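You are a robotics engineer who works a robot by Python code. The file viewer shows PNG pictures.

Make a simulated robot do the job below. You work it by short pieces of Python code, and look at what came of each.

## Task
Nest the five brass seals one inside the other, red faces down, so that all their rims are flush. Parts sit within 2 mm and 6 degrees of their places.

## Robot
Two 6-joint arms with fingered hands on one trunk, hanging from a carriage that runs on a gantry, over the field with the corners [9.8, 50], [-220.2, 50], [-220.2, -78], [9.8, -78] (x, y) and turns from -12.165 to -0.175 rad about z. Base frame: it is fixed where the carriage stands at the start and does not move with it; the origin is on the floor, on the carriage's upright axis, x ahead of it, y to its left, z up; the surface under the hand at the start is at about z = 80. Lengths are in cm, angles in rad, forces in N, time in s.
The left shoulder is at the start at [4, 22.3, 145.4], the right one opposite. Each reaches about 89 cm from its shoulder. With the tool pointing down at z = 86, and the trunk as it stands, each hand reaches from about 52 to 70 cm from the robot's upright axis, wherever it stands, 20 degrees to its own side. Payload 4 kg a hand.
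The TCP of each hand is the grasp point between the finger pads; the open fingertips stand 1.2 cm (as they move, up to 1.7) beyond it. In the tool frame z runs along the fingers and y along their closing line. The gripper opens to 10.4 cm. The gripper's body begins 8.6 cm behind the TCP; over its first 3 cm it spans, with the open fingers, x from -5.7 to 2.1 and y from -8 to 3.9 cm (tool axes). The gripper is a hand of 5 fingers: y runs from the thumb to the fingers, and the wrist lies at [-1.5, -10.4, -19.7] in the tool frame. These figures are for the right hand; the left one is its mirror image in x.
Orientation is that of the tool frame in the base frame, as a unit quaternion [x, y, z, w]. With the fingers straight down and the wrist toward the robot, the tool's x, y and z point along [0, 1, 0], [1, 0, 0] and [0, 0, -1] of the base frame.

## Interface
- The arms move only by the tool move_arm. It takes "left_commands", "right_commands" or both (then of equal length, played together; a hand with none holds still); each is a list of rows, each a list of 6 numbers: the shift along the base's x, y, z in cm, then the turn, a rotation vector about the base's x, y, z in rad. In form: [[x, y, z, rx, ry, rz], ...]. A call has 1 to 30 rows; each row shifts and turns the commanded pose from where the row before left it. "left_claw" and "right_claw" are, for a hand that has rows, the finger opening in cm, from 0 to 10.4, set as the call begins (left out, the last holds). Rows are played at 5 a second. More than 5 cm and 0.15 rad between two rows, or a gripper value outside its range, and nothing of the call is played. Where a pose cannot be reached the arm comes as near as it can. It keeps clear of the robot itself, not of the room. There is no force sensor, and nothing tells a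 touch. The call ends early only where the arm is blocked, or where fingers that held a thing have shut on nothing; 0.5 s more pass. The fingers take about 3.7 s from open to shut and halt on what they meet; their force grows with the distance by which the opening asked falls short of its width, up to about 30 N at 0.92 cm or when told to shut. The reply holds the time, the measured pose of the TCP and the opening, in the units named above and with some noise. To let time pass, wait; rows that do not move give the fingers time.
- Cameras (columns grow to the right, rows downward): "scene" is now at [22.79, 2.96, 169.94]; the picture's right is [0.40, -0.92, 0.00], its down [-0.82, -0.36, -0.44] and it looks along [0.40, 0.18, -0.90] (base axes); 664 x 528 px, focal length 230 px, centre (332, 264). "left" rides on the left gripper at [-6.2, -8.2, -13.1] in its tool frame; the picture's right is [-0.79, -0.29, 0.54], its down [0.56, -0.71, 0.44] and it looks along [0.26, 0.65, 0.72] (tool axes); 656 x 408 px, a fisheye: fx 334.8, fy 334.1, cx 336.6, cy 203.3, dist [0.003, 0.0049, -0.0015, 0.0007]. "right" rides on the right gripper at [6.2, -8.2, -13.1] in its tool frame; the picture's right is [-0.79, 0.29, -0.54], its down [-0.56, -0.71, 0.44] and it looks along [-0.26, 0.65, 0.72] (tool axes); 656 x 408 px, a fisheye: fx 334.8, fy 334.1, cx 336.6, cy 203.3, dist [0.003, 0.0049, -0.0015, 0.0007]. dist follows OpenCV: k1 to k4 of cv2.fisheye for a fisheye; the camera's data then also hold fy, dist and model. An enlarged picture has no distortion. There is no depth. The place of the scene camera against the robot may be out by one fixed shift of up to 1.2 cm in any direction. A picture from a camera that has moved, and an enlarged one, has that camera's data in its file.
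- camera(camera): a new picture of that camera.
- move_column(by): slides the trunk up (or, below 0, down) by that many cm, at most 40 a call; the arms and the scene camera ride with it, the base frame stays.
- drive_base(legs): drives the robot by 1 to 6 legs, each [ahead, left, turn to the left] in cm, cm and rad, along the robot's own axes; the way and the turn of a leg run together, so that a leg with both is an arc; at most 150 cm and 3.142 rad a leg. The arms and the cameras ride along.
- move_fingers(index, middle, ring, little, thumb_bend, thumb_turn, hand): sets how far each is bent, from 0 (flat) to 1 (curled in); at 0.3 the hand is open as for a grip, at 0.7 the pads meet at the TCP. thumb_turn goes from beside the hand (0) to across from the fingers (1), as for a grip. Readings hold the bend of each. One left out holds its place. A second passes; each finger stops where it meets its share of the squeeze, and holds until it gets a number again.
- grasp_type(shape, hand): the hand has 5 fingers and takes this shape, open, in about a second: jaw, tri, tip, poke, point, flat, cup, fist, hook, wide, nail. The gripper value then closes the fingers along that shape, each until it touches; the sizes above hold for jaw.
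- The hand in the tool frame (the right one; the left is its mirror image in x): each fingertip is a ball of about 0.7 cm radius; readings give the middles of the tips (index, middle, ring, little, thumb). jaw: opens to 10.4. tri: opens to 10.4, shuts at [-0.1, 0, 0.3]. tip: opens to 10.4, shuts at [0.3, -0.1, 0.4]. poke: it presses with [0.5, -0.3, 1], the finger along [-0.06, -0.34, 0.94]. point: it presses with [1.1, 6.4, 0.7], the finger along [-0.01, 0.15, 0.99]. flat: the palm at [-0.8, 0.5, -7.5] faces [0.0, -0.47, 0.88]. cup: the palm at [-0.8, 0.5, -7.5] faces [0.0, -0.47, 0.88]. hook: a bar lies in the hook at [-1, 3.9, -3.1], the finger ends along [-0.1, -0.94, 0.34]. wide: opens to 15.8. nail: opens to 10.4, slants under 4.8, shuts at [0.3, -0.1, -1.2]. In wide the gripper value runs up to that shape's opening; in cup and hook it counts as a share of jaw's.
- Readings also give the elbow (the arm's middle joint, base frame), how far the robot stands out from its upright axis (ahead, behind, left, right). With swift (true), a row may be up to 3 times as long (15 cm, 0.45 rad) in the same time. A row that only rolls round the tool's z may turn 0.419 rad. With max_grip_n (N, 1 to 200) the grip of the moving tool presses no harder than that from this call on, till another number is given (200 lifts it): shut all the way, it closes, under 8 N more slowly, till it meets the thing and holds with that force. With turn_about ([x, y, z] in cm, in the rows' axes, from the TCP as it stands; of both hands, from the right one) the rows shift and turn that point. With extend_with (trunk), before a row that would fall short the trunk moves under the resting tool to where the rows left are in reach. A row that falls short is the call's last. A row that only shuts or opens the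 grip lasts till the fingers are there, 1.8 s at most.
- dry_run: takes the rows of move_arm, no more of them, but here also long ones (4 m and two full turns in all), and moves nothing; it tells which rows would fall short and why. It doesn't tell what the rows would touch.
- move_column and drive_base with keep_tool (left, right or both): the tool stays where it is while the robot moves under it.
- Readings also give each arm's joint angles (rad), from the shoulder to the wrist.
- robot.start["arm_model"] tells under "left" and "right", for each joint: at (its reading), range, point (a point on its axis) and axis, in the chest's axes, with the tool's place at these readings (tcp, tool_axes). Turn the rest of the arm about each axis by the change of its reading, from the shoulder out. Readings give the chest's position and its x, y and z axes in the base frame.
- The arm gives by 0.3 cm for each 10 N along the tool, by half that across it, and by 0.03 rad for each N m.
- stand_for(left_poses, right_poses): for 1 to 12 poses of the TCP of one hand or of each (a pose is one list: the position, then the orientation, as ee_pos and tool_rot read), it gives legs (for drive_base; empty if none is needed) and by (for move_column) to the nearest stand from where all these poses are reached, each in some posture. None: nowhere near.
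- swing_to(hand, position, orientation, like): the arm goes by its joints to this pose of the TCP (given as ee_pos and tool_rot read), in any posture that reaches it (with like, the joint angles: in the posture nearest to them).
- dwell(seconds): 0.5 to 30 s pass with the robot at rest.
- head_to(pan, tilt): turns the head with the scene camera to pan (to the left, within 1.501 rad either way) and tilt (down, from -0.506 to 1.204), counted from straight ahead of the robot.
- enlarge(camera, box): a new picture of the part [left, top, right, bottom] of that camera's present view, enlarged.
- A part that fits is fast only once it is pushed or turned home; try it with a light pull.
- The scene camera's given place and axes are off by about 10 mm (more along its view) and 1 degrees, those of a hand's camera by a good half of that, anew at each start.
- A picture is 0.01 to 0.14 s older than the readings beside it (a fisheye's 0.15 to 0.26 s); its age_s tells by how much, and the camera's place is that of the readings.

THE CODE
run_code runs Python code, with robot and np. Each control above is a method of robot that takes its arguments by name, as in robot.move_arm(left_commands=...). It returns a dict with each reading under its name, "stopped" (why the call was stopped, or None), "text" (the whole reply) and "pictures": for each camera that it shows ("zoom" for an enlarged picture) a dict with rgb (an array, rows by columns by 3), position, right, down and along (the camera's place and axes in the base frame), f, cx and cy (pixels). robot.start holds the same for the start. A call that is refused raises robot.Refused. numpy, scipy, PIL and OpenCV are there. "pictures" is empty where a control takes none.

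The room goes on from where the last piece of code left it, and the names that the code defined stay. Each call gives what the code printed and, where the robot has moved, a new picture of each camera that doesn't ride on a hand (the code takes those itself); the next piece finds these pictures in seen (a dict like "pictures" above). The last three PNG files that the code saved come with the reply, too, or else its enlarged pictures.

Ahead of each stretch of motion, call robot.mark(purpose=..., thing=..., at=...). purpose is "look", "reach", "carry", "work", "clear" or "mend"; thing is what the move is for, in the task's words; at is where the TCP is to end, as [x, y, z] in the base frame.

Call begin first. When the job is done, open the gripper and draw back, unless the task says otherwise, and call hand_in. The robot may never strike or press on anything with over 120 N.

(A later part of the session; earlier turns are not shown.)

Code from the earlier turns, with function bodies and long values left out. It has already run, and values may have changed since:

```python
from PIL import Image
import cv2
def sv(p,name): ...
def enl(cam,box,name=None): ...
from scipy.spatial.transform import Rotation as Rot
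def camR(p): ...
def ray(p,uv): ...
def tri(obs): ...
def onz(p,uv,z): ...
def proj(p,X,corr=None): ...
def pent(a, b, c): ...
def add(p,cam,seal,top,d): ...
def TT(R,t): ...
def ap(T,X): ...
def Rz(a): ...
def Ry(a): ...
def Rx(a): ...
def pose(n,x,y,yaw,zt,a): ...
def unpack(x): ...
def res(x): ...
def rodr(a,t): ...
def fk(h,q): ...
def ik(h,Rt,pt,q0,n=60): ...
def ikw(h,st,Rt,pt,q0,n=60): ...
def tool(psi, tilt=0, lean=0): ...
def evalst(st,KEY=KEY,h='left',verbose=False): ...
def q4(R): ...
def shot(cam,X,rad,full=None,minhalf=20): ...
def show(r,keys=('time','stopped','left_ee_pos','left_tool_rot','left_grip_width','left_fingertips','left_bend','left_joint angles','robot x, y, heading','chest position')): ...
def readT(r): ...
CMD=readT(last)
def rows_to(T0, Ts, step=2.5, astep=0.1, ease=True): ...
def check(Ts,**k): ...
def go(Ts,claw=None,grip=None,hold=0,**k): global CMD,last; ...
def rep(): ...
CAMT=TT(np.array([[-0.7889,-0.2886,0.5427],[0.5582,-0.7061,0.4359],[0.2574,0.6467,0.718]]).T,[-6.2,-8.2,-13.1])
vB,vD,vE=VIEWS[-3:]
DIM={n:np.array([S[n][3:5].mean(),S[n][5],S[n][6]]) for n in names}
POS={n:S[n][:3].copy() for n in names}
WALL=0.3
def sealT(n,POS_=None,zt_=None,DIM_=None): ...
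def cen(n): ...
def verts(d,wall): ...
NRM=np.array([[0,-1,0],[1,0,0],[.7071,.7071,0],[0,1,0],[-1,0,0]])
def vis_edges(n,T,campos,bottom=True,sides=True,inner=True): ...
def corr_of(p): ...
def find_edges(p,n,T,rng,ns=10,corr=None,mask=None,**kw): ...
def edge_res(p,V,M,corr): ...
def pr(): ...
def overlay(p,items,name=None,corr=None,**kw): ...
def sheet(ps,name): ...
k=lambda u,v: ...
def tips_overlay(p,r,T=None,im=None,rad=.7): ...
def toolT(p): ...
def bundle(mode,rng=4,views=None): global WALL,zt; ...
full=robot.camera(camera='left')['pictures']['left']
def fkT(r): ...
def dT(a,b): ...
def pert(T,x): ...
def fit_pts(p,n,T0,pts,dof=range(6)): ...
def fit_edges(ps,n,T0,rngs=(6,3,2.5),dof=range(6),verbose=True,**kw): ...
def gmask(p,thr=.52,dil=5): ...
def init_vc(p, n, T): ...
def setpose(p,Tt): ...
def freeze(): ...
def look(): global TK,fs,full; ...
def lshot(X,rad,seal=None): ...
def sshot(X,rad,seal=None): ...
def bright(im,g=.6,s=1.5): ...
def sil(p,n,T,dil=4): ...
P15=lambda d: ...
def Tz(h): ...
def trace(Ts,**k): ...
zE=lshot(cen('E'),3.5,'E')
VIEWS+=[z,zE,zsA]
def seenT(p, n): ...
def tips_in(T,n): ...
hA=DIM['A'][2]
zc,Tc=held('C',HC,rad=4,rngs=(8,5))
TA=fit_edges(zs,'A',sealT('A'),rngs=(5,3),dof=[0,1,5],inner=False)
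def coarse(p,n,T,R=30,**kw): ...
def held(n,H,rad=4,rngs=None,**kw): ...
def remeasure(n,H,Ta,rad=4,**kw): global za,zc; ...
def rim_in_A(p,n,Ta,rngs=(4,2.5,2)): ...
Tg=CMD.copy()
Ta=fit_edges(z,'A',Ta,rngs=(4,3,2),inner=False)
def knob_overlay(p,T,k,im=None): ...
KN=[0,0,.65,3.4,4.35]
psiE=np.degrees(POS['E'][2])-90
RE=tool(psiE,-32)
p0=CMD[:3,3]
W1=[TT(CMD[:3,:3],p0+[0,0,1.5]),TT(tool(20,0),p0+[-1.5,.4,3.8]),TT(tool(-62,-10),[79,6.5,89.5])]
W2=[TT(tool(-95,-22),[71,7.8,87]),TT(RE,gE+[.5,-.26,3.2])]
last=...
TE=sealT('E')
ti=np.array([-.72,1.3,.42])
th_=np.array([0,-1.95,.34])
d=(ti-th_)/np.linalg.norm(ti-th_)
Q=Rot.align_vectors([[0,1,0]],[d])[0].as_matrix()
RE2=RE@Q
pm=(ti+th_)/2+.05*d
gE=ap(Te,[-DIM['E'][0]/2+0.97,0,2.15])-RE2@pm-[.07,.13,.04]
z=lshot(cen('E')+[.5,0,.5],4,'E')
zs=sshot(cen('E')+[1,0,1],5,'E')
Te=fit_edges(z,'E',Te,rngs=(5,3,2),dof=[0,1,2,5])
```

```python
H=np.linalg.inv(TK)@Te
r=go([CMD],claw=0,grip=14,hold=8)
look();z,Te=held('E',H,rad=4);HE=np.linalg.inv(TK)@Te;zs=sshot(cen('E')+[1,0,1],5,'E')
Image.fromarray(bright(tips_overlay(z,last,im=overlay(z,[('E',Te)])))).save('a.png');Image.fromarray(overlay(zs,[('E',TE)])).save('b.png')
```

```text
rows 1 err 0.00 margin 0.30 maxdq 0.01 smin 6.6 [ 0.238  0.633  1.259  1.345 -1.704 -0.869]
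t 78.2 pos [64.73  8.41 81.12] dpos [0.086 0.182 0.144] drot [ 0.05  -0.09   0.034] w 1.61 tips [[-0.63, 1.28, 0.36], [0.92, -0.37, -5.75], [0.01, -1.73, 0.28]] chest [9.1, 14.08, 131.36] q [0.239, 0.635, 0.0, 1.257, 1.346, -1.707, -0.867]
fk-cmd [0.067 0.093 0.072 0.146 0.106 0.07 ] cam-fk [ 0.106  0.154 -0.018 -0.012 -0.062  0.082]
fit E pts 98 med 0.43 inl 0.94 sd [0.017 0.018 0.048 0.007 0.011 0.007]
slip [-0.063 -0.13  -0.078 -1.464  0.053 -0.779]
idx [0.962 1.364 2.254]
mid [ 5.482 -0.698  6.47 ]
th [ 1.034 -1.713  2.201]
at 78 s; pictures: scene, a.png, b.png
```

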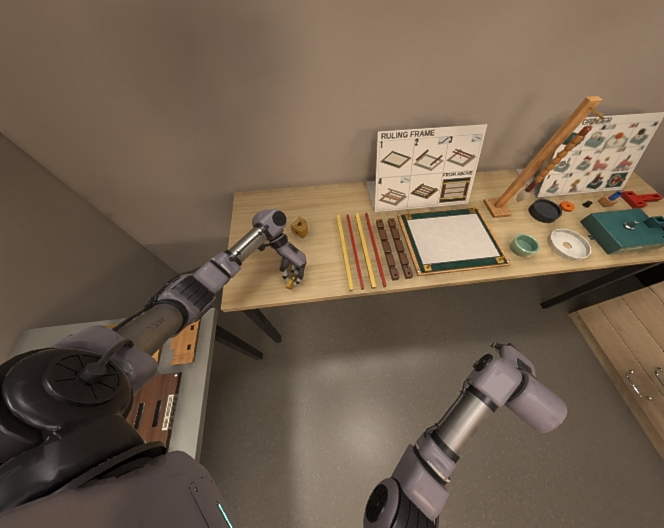

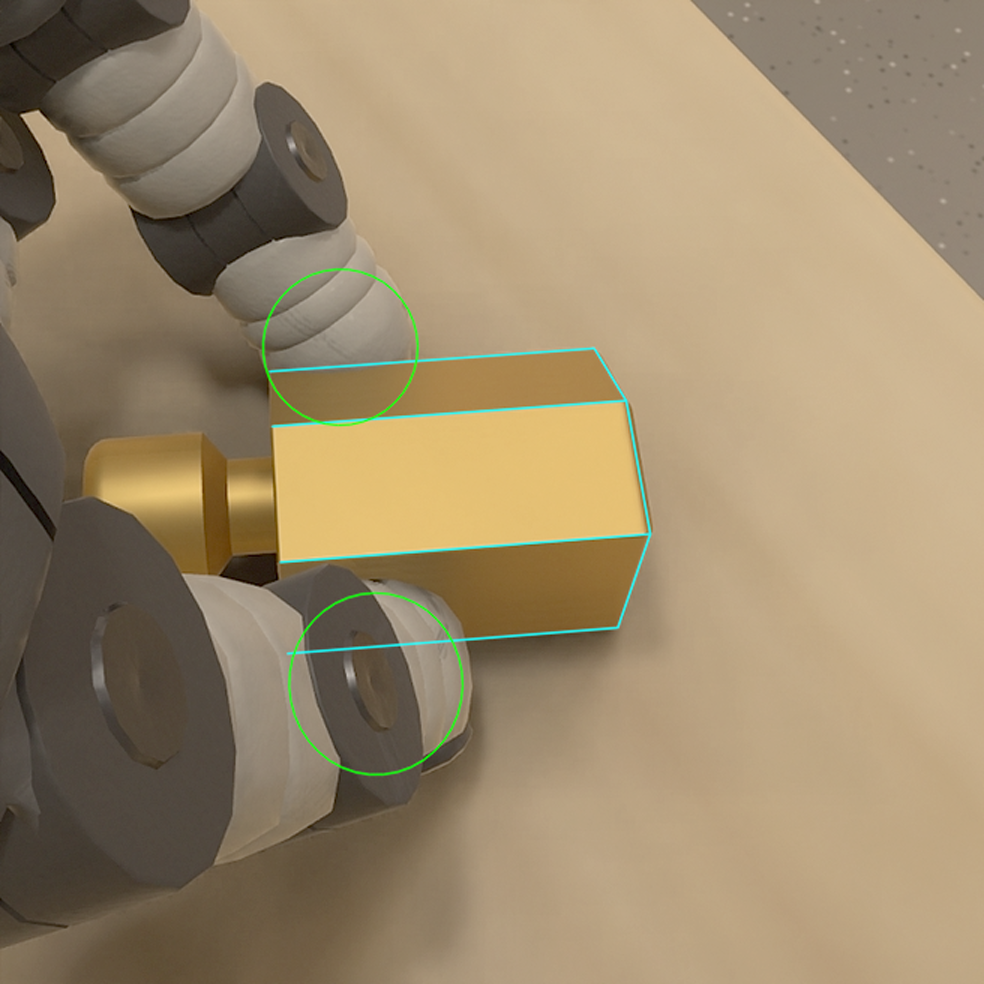

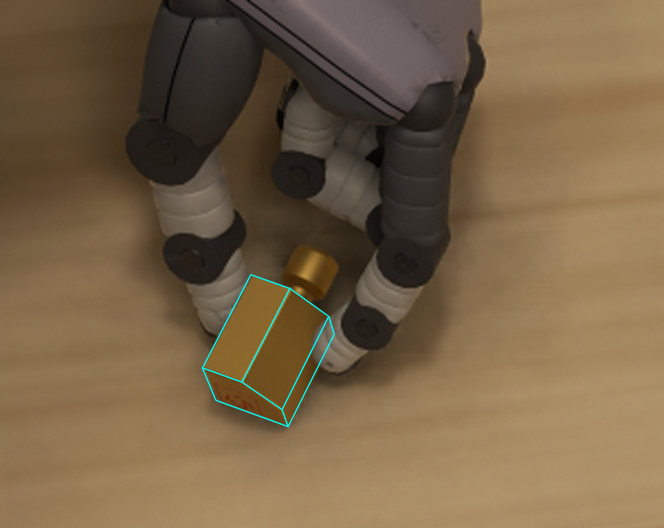

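```python
_ve=vis_edges
def vis_edges(n,T,campos,**kw):
    E=_ve(n,T,campos,**kw)
    if n=='E':
        c=ap(np.linalg.inv(T),campos);V=verts(DIM[n],WALL)
        for i in range(5):
            if NRM[i]@(c-V[i])>1 and (5+i,5+(i+1)%5) not in E: E.append((5+i,5+(i+1)%5))
    return E
Te=fit_edges(z,'E',Te,rngs=(4,3,2));print(dT(Te,TE));HE=np.linalg.inv(TK)@Te
tgt=TA@Tz(hA+1.2)@np.linalg.inv(HE)
robot.mark(purpose='carry',thing='smallest brass seal',at=(tgt[:3,3]-[0,0,2.5]).tolist())
Tg=CMD.copy();Tg[:3,3]+=[0.3,0,2.2]
r=go([Tg],step=.55)
look();z,Te=held('E',HE,rad=3.5)
Image.fromarray(bright(overlay(z,[('E',Te)]))).save('a.png')
```

```text
fit E pts 94 med 0.39 inl 0.93 sd [0.015 0.016 0.044 0.006 0.009 0.006]
[-0.119 -0.21  -0.001 -1.138 -0.218 -0.506]
rows 5 err 0.01 margin 0.29 maxdq 0.02 smin 6.7 [ 0.227  0.67   1.325  1.391 -1.72  -0.813]
t 79.7 pos [64.88  8.35 83.26] dpos [-0.064  0.122  0.084] drot [-0.145  0.078  0.089] w 1.67 tips [[-0.66, 1.36, 0.41], [0.92, -0.37, -5.75], [0.11, -1.63, 0.28]] chest [9.07, 14.06, 131.36] q [0.223, 0.675, 0.0, 1.328, 1.398, -1.717, -0.812]
fk-cmd [-0.002  0.084  0.064 -0.135  0.064  0.087] cam-fk [ 0.118  0.148 -0.05   0.044 -0.094 -0.01 ]
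fit E pts 103 med 0.28 inl 0.98 sd [0.01  0.011 0.027 0.004 0.005 0.003]
slip [ 0.017 -0.01  -0.055 -0.28  -2.599 -1.204]
idx [0.89  1.413 2.222]
mid [ 5.215 -0.898  6.623]
th [ 0.879 -1.677  2.242]
at 80 s; pictures: scene, a.png
```

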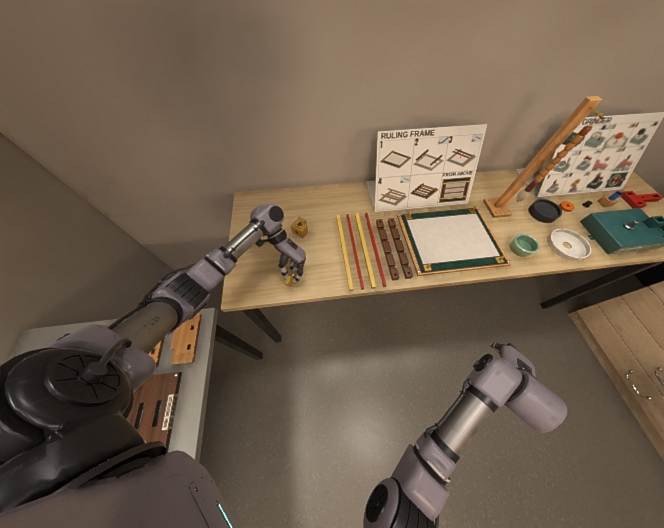

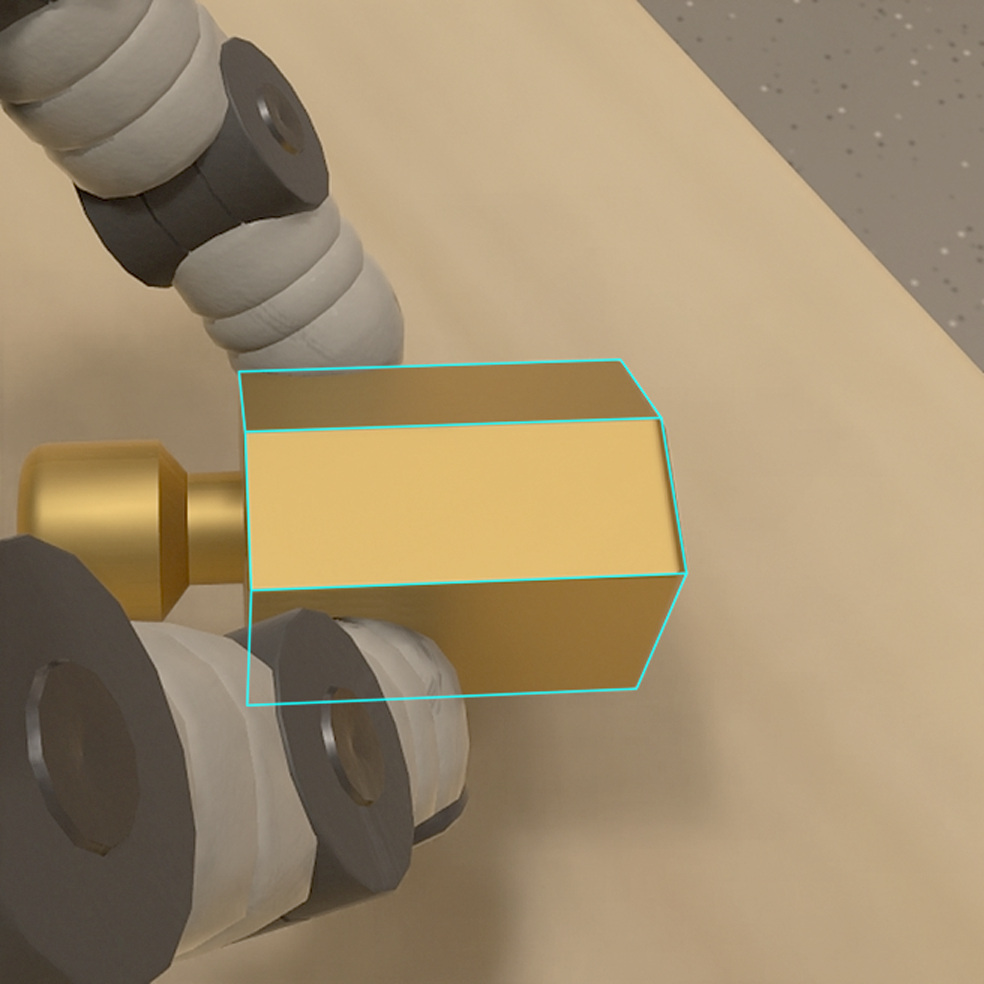

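```python
HE=np.linalg.inv(TK)@Te;tgt=TA@Tz(hA+1.25)@np.linalg.inv(HE);tgt[:3,3]+=[0,-.12,0];p1=tgt[:3,3];print(p1,'cam',ap(tgt,CAMT[:3,3]),'body',ap(tgt,[-2.4,-8,-8.6]),ap(tgt,[-2.4,-5,-5]))
def mixR(u): return Rot.from_rotvec(u*Rot.from_matrix(tgt[:3,:3]@CMD[:3,:3].T).as_rotvec()).as_matrix()@CMD[:3,:3]
W=[TT(mixR(.08),[67.5,8,85.3]),TT(mixR(.45),[76,6.3,88.5]),TT(mixR(.88),p1+[-2,.4,.9]),tgt]
if check(W,step=1.5,astep=.09):
    r=go(W,step=1.5,astep=.09,hold=2)
    Te,Ta,e=remeasure('E',HE,TA,rad=3.5)
```

```text
[87.656  3.745 88.4  ] cam [72.513 -3.131 89.228] body [75.921  1.655 89.682] [80.366  2.133 88.276]
rows 25 err 0.00 margin 0.31 maxdq 0.15 smin 6.8 [ 0.34   0.259  1.039 -1.038 -0.912  0.553]
rows 25 err 0.00 margin 0.31 maxdq 0.15 smin 6.8 [ 0.34   0.259  1.039 -1.038 -0.912  0.553]
t 85.2 pos [87.7   3.95 88.5 ] dpos [0.044 0.205 0.1  ] drot [ 0.036  0.172 -0.287] w 1.69 tips [[-0.66, 1.36, 0.41], [0.92, -0.37, -5.75], [-0.12, -1.63, 0.32]] chest [9.07, 14.07, 131.36] q [0.337, 0.262, 0.0, 1.049, -1.025, -0.913, 0.538]
fk-cmd [ 0.025  0.084  0.129  0.075  0.234 -0.186] cam-fk [-0.119  0.221  0.026  0.042 -0.041  0.006]
fit E pts 103 med 0.27 inl 0.87 sd [0.024 0.011 0.007 0.005 0.005 0.003]
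slip [-0.044 -0.138 -0.025 -1.809 -0.37   0.735]
idx [0.818 1.417 2.217]
mid [ 5.202 -0.838  6.592]
th [ 0.864 -1.621  2.11 ]
fit A pts 172 med 0.16 inl 0.99 sd [0.013 0.007 0.006 0.001 0.001 0.001]
A [-0.034 -0.029  0.128 -0.165 -0.164  0.178]
E in A [ 0.107  0.118  1.225  1.004 -1.207  0.37 ]
at 85 s; pictures: scene, a.png, b.png, c.png
```

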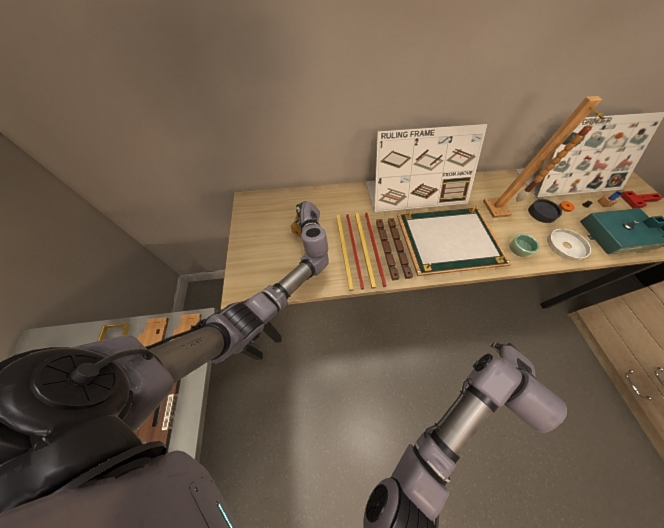

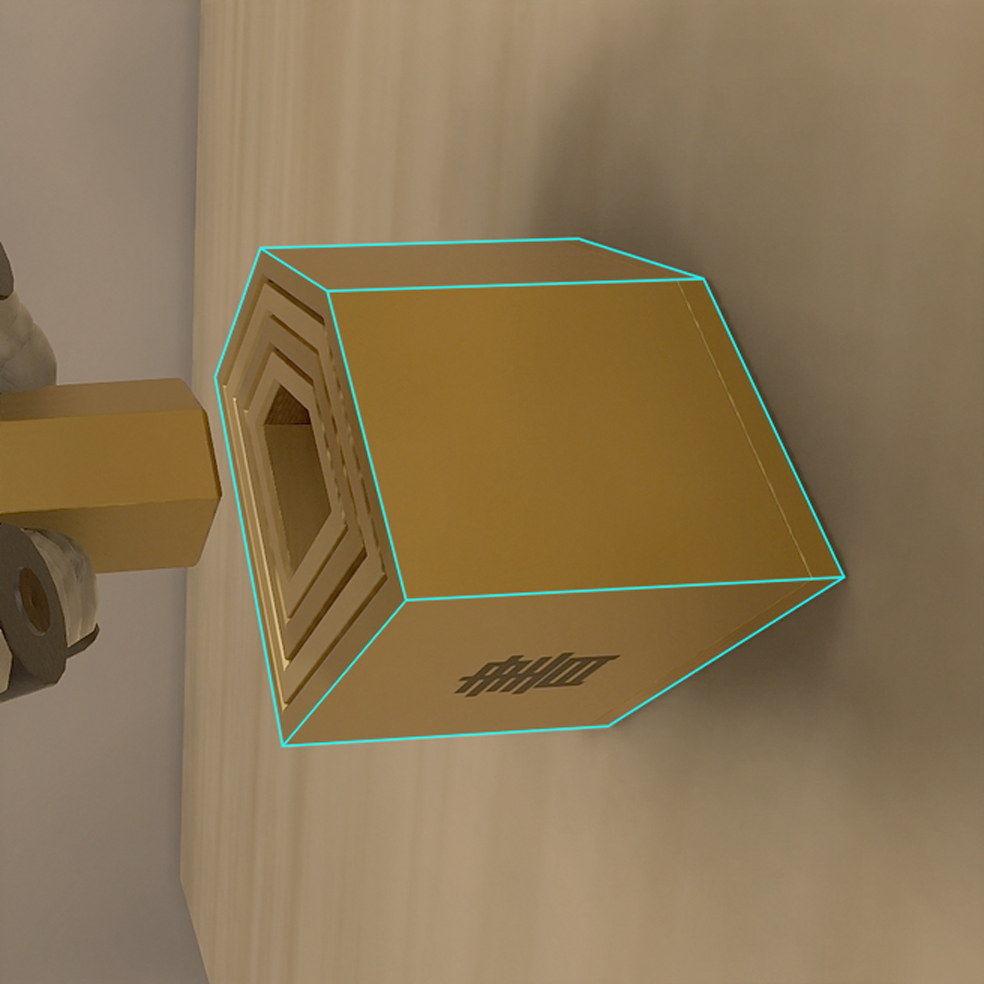

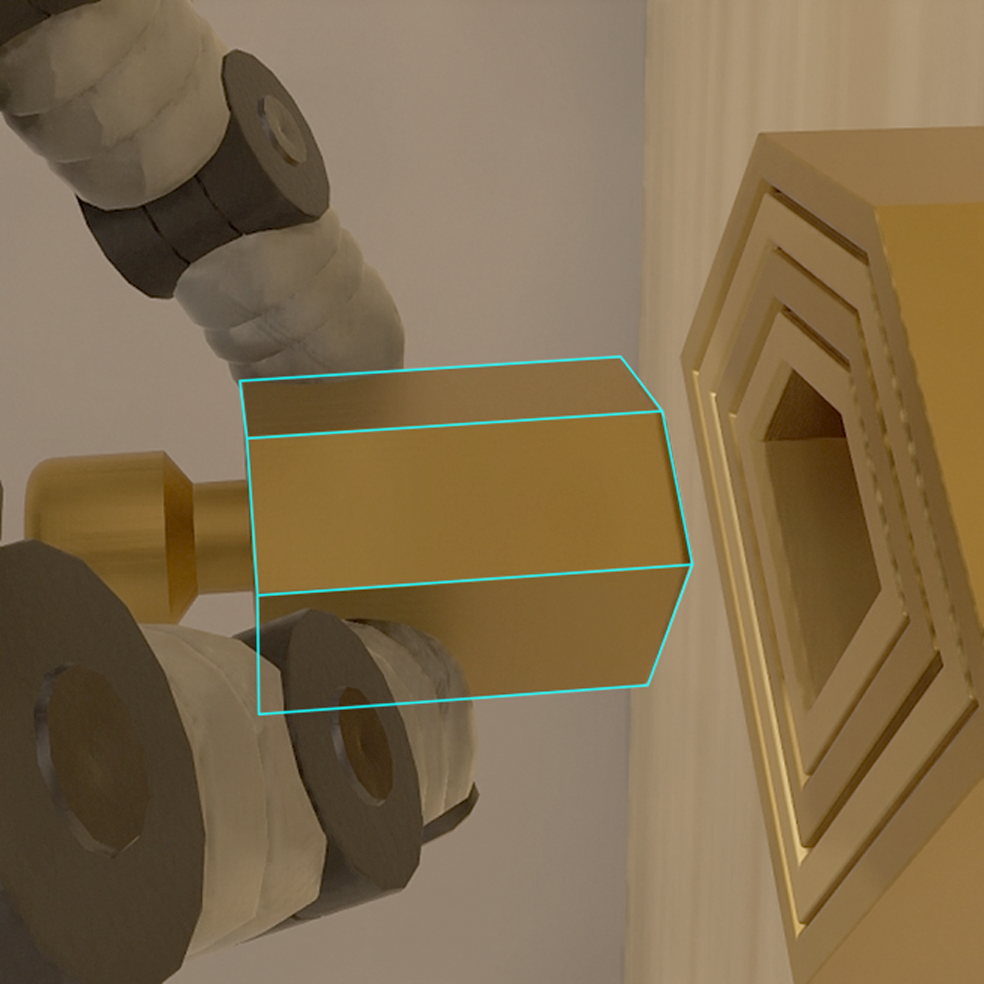

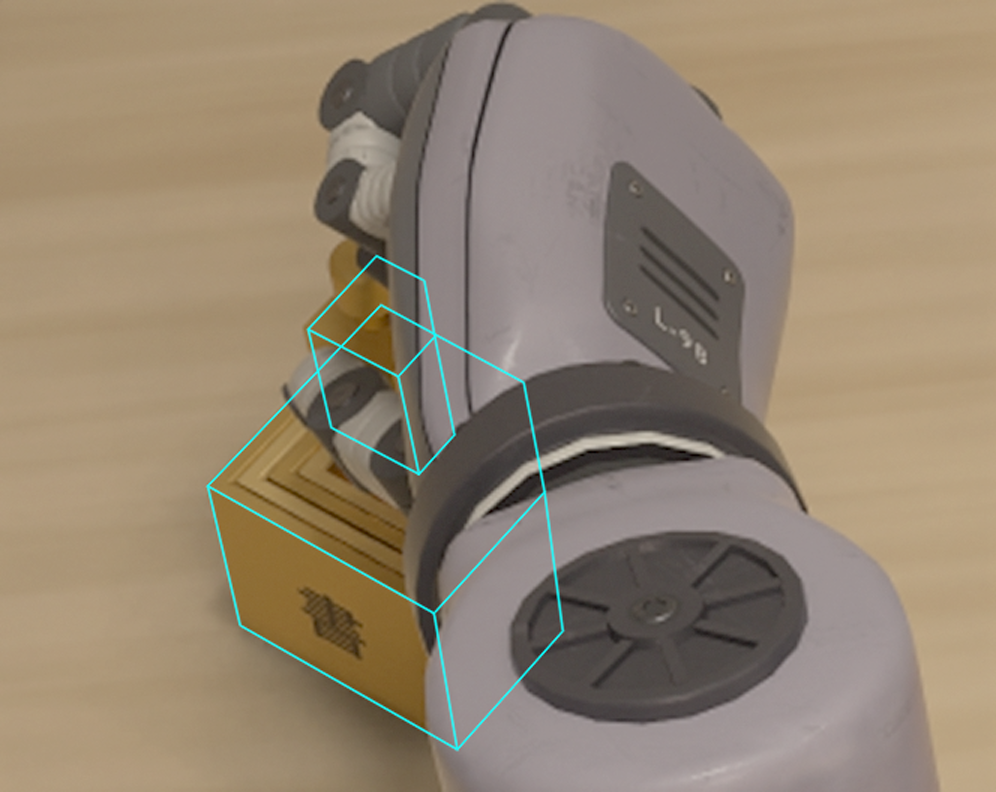

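```python
def deeper(T,d):
    v=T[:3,3]-zc['position'];T=T.copy();T[:3,3]+=d*v/np.linalg.norm(v);return T
Te=deeper(Te,.08);HE=np.linalg.inv(TK)@Te;K=np.linalg.inv(Te)@CMD;GO=TT(Rz(.006),[0,.01,0])
r=go([Ta@GO@Tz(hA+.3)@K],step=.35,hold=2)
Te,Ta,e=remeasure('E',HE,Ta,rad=3.5)
e2=dT(np.linalg.inv(Ta)@TK@HE,Tz(hA));print('with kept grip',e2)
if np.abs(e2[:2]).max()<.16 and np.abs(e2[3:]).max()<1.5 and np.abs(e-e2)[:3].max()<.15:
    K=np.linalg.inv(TK@HE)@CMD
    r=go([Ta@GO@Tz(hA+.1)@K,Ta@GO@Tz(hA-.6)@K],step=.3,hold=1)
    Te,Ta,e=remeasure('E',HE,Ta,rad=3.5,bottom=False)
```

```text
rows 3 err 0.01 margin 0.65 maxdq 0.03 smin 6.6 [ 0.347  0.253  0.994 -1.076 -0.903  0.574]
t 86.3 pos [87.51  4.01 87.56] dpos [-0.064  0.218  0.066] drot [-0.202  0.124 -0.41 ] w 1.69 tips [[-0.66, 1.36, 0.41], [0.92, -0.37, -5.75], [-0.12, -1.63, 0.32]] chest [9.08, 14.05, 131.36] q [0.34, 0.257, 0.0, 1.009, -1.065, -0.901, 0.564]
fk-cmd [ 0.016  0.116  0.162 -0.17   0.031 -0.291] cam-fk [-0.077  0.029  0.016 -0.035  0.116  0.063]
fit E pts 93 med 0.24 inl 0.86 sd [0.025 0.012 0.007 0.004 0.005 0.002]
slip [-0.063 -0.024  0.017  0.127  0.01  -0.085]
idx [0.824 1.412 2.218]
mid [ 5.204 -0.844  6.596]
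th [ 0.874 -1.626  2.106]
fit A pts 157 med 0.15 inl 0.96 sd [0.013 0.007 0.005 0.001 0.001 0.001]
A [ 0.029 -0.089  0.22  -0.046 -0.251  0.17 ]
E in A [ 0.023 -0.127  0.257  0.237 -0.11   0.156]
with kept grip [-0.036 -0.094  0.24   0.327 -0.2    0.242]
rows 4 err 0.01 margin 0.65 maxdq 0.03 smin 6.5 [ 0.359  0.249  0.948 -1.104 -0.891  0.605]
t 87.4 pos [87.56  3.8  86.77] dpos [-0.078  0.12   0.115] drot [-0.174 -0.077  0.197] w 1.57 tips [[-0.66, 1.36, 0.41], [0.92, -0.37, -5.75], [-0.12, -1.63, 0.32]] chest [9.07, 14.06, 131.36] q [0.356, 0.251, 0.0, 0.953, -1.101, -0.895, 0.604]
fk-cmd [-0.008  0.197  0.043  0.025 -0.033  0.201] cam-fk [-0.114 -0.009  0.186 -0.028 -0.033 -0.059]
fit E pts 72 med 0.28 inl 0.92 sd [0.033 0.018 0.008 0.006 0.006 0.003]
slip [-0.068 -0.004  0.004 -0.004 -0.239 -0.409]
idx [0.827 1.438 2.223]
mid [ 5.214 -0.772  6.617]
th [ 0.894 -1.6    2.127]
fit A pts 149 med 0.19 inl 0.92 sd [0.015 0.008 0.006 0.002 0.001 0.002]
A [-0.085  0.038 -0.114  0.058 -0.123  0.239]
E in A [ 0.012  0.045 -0.381  0.274  0.346  0.357]
at 87 s; pictures: scene, a.png, b.png, c.png
```

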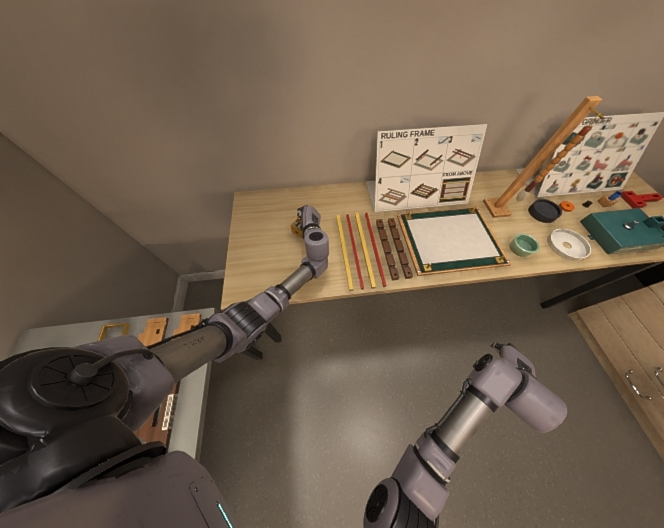

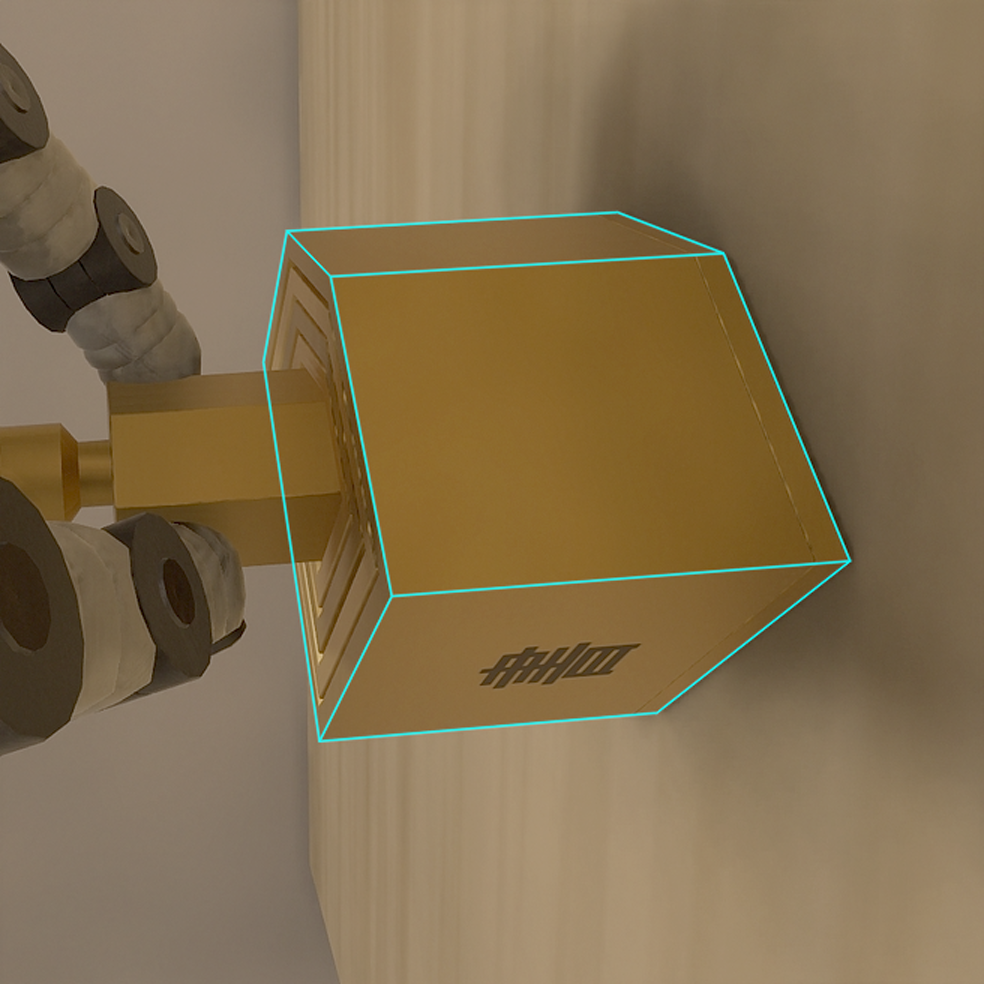

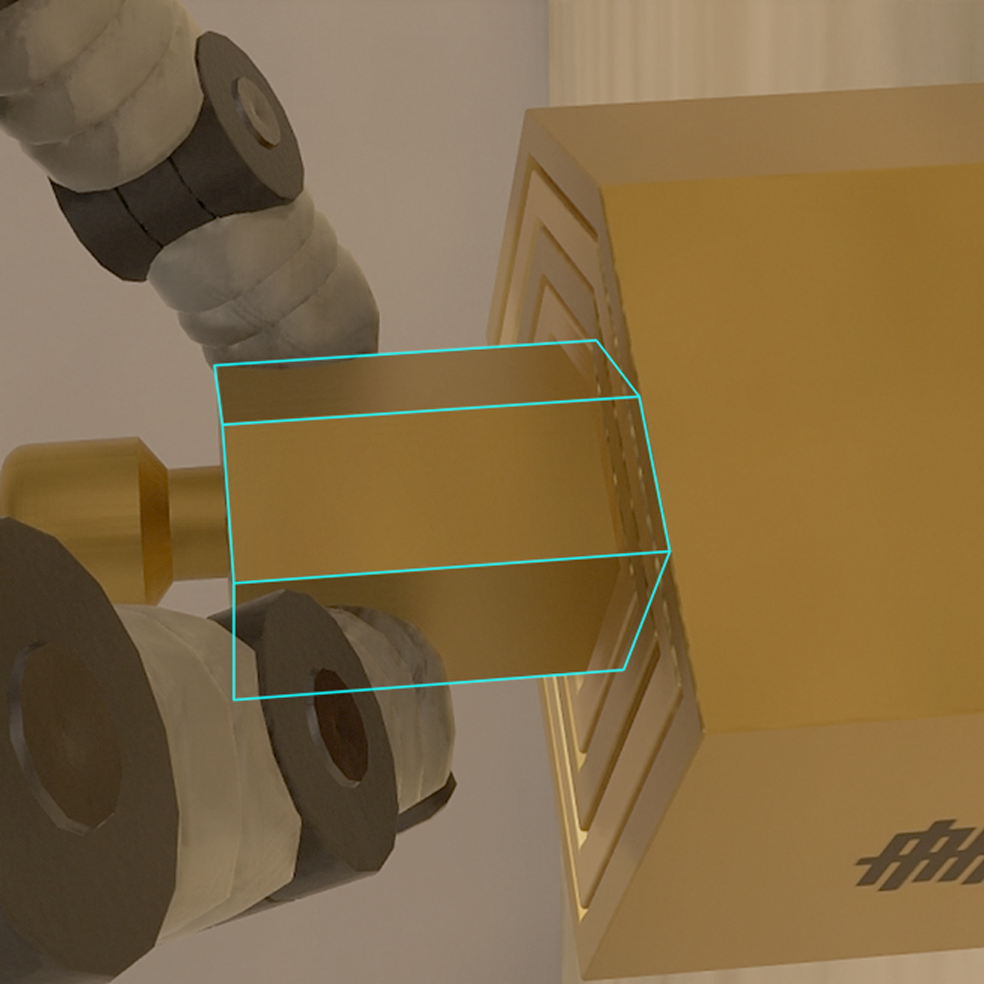

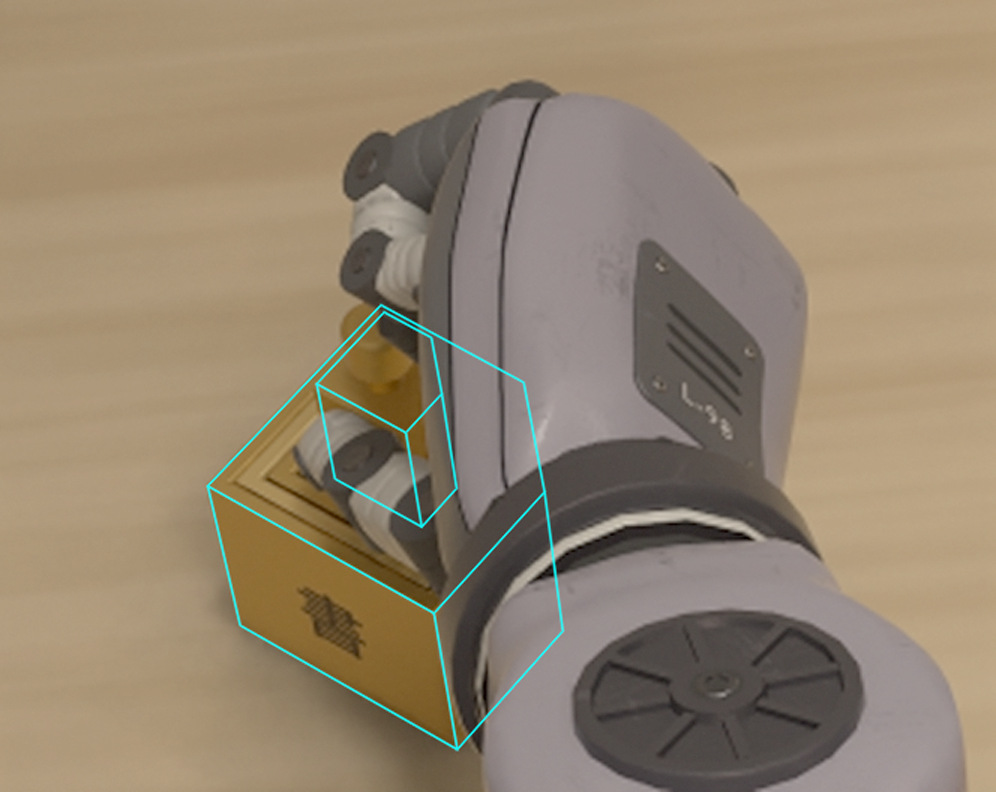

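```python
Tg=CMD.copy();Tg[2,3]-=.78
r=go([Tg],step=.35)
robot.mark(purpose='clear',thing='smallest brass seal',at=[76,6,95])
r=go([CMD],claw=3.6,hold=1)
look();z=lshot(cen('A')+[0,0,2],5,'A')
Image.fromarray(bright(z['rgb'])).save('a.png')
```

```text
rows 3 err 0.01 margin 0.65 maxdq 0.02 smin 6.3 [ 0.364  0.247  0.914 -1.127 -0.878  0.639]
t 88.3 pos [87.56  3.83 85.99] dpos [-0.078  0.15   0.115] drot [-0.174 -0.077  0.197] w 1.56 tips [[-0.66, 1.36, 0.41], [0.92, -0.37, -5.75], [-0.12, -1.63, 0.32]] chest [9.07, 14.06, 131.36] q [0.36, 0.25, 0.0, 0.923, -1.122, -0.883, 0.635]
rows 1 err 0.00 margin 0.65 maxdq 0.01 smin 6.3 [ 0.364  0.247  0.914 -1.127 -0.878  0.639]
t 90.1 pos [87.55  3.84 85.99] dpos [-0.088  0.16   0.115] drot [-0.174 -0.077  0.197] w 3.79 tips [[-0.79, 2.41, 0.42], [1.02, -0.37, -4.85], [0.0, -2.66, 0.25]] chest [9.08, 14.06, 131.36] q [0.36, 0.25, 0.0, 0.925, -1.121, -0.883, 0.634]
fk-cmd [ 0.017  0.18   0.195 -0.072 -0.095  0.166] cam-fk [-0.195  0.088  0.126 -0.041  0.088 -0.06 ]
at 90 s; pictures: scene, a.png
```

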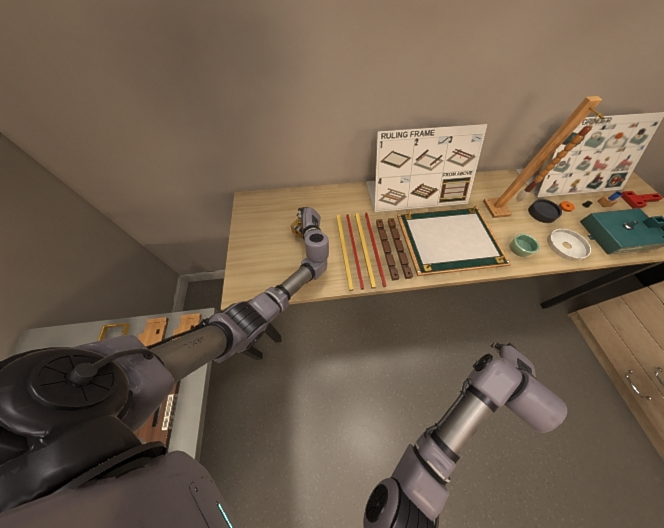

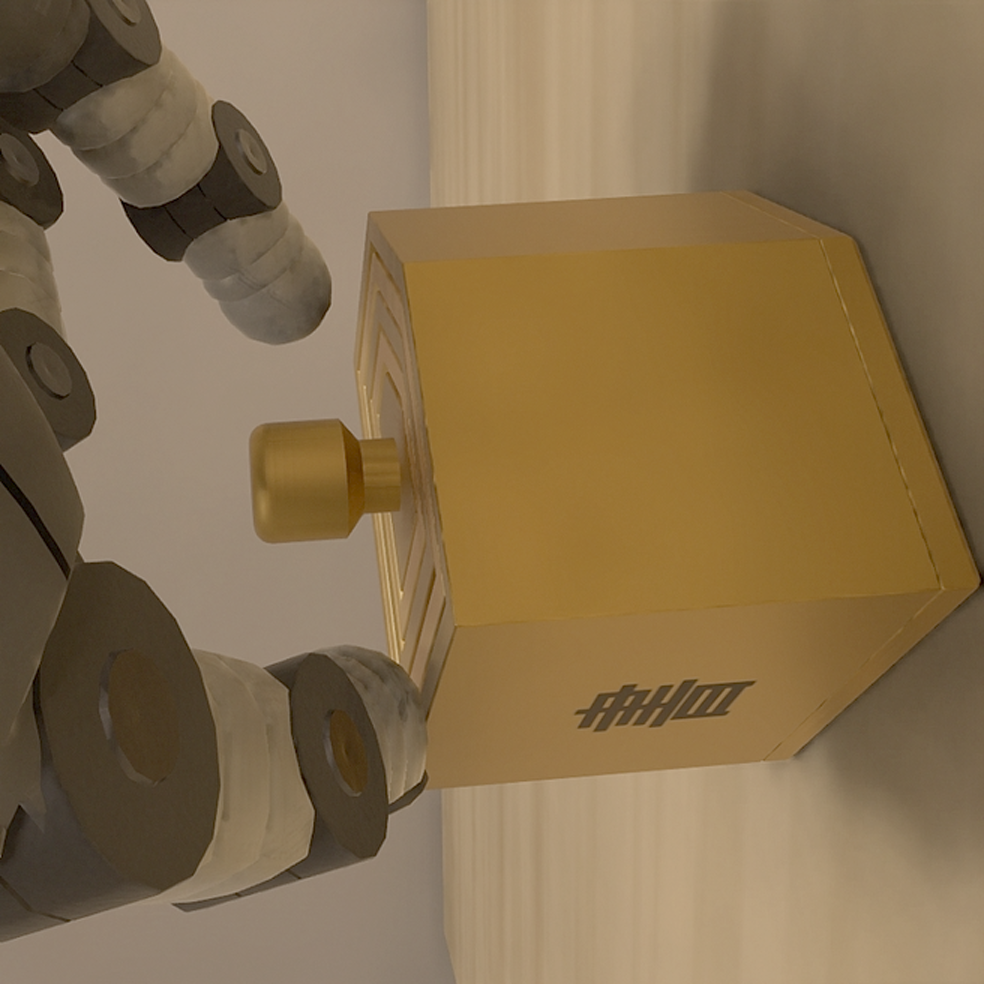

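```python
p0=CMD[:3,3]
W=[TT(CMD[:3,:3],p0+[0,0,3]),TT(tool(-36,30),[75,-5,99])]
r=go(W,claw=10.4,step=2.2,hold=3)
look();z=lshot(cen('A')+[0,0,1.5],5,'A');zs=sshot(cen('A')+[0,0,1],5,'A')
Ta=coarse(z,'A',TA,30,inner=False);Ta=fit_edges(z,'A',Ta,rngs=(4,3,2),inner=False,dof=[0,1,2,5]);print('A',dT(Ta,TA))
for n in 'BCDE': rim_in_A(z,n,Ta)
Image.fromarray(bright(z['rgb'],.8)).save('a.png');sv(zs,'b.png');enl('scene',[215,100,520,330],'c.png');
```

```text
rows 11 err 0.00 margin 0.46 maxdq 0.11 smin 6.5 [ 0.425  0.058  1.659 -0.53  -1.508 -0.028]
t 93.0 pos [74.91 -4.74 99.07] dpos [-0.09  0.26  0.07] drot [ 0.28  -0.019 -0.246] w 10.4 tips [[-1.08, 5.83, 0.26], [1.02, -0.37, -4.85], [0.02, -5.95, 0.17]] chest [9.09, 14.05, 131.36] q [0.417, 0.059, 0.0, 1.67, -0.531, -1.511, -0.035]
fk-cmd [-0.127  0.295  0.015  0.301 -0.1   -0.171] cam-fk [-0.12   0.061  0.105 -0.094 -0.013 -0.025]
fit A pts 181 med 0.22 inl 0.94 sd [0.018 0.01  0.015 0.001]
A [-0.083  0.04   0.151  0.     0.     0.235]
fit B pts 122 med 0.4 inl 0.89 sd [0.005 0.005 0.003]
B rim in A [-0.014 -0.017 -0.     0.     0.     0.271]
fit C pts 99 med 0.49 inl 0.95 sd [0.005 0.005 0.004]
C rim in A [0.002 0.004 0.    0.    0.    0.67 ]
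fit D pts 89 med 0.45 inl 0.78 sd [0.006 0.006 0.005]
D rim in A [ 0.016  0.001 -0.     0.     0.     0.632]
fit E pts 40 med 0.14 inl 0.95 sd [0.007 0.005 0.008]
E rim in A [ 0.023 -0.013  0.     0.     0.     0.454]
at 93 s; pictures: scene, a.png, b.png, c.png
```

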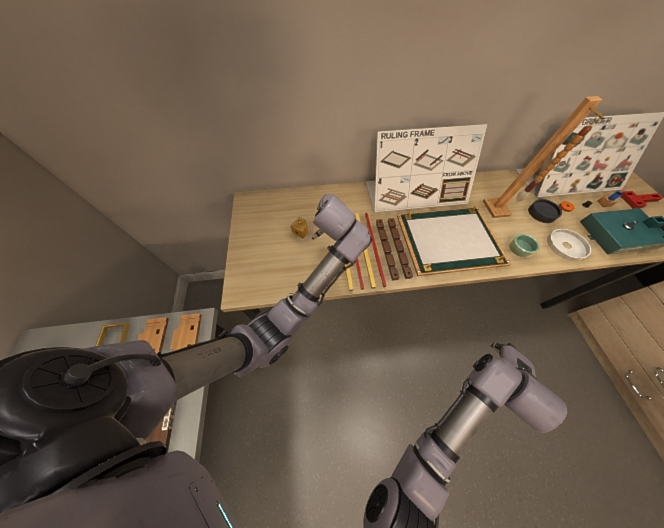

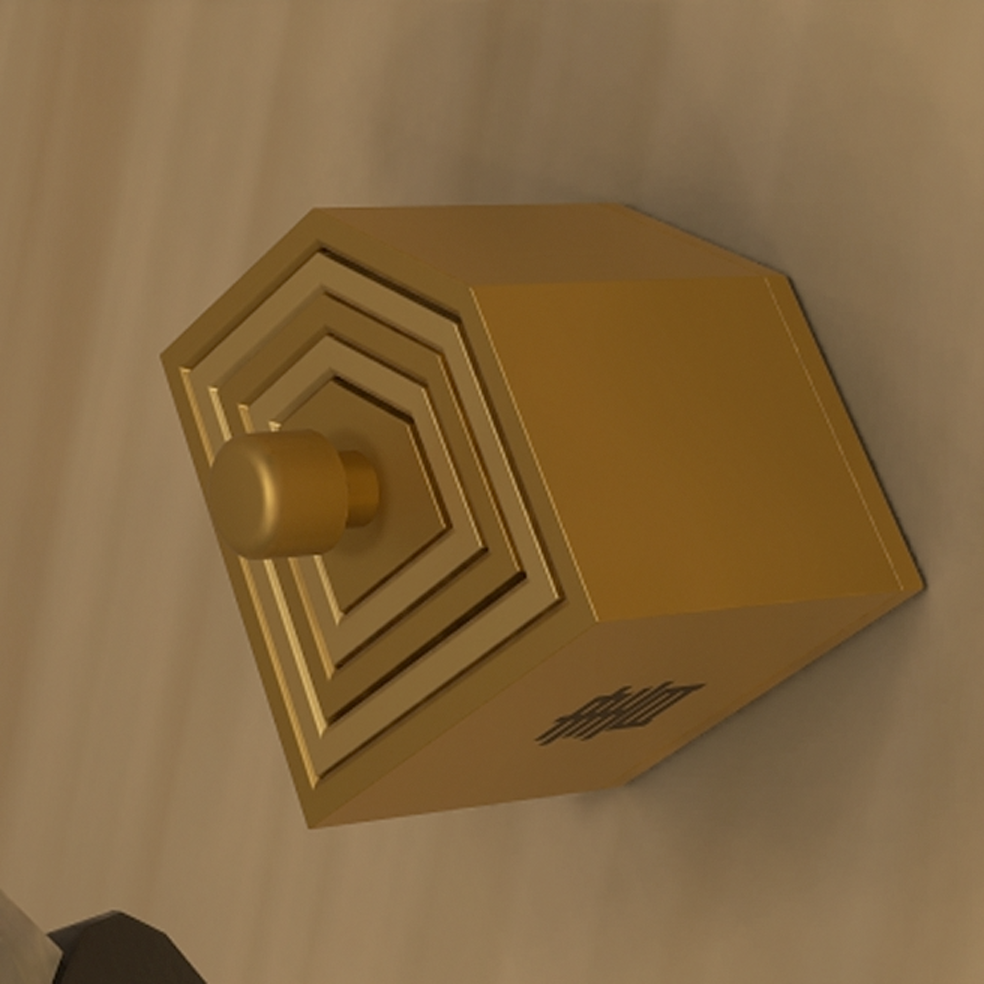

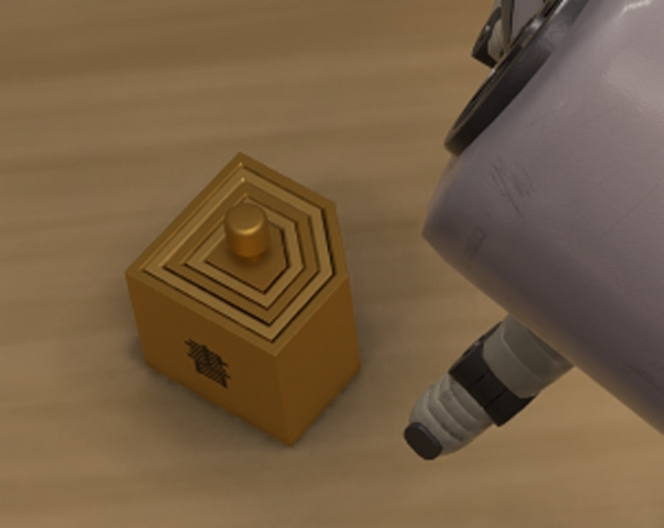

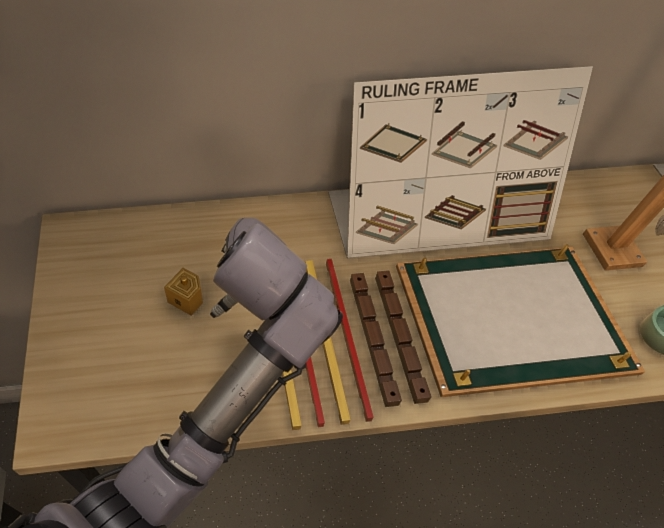

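Request:
hand_in()

```text
Handed in.
```

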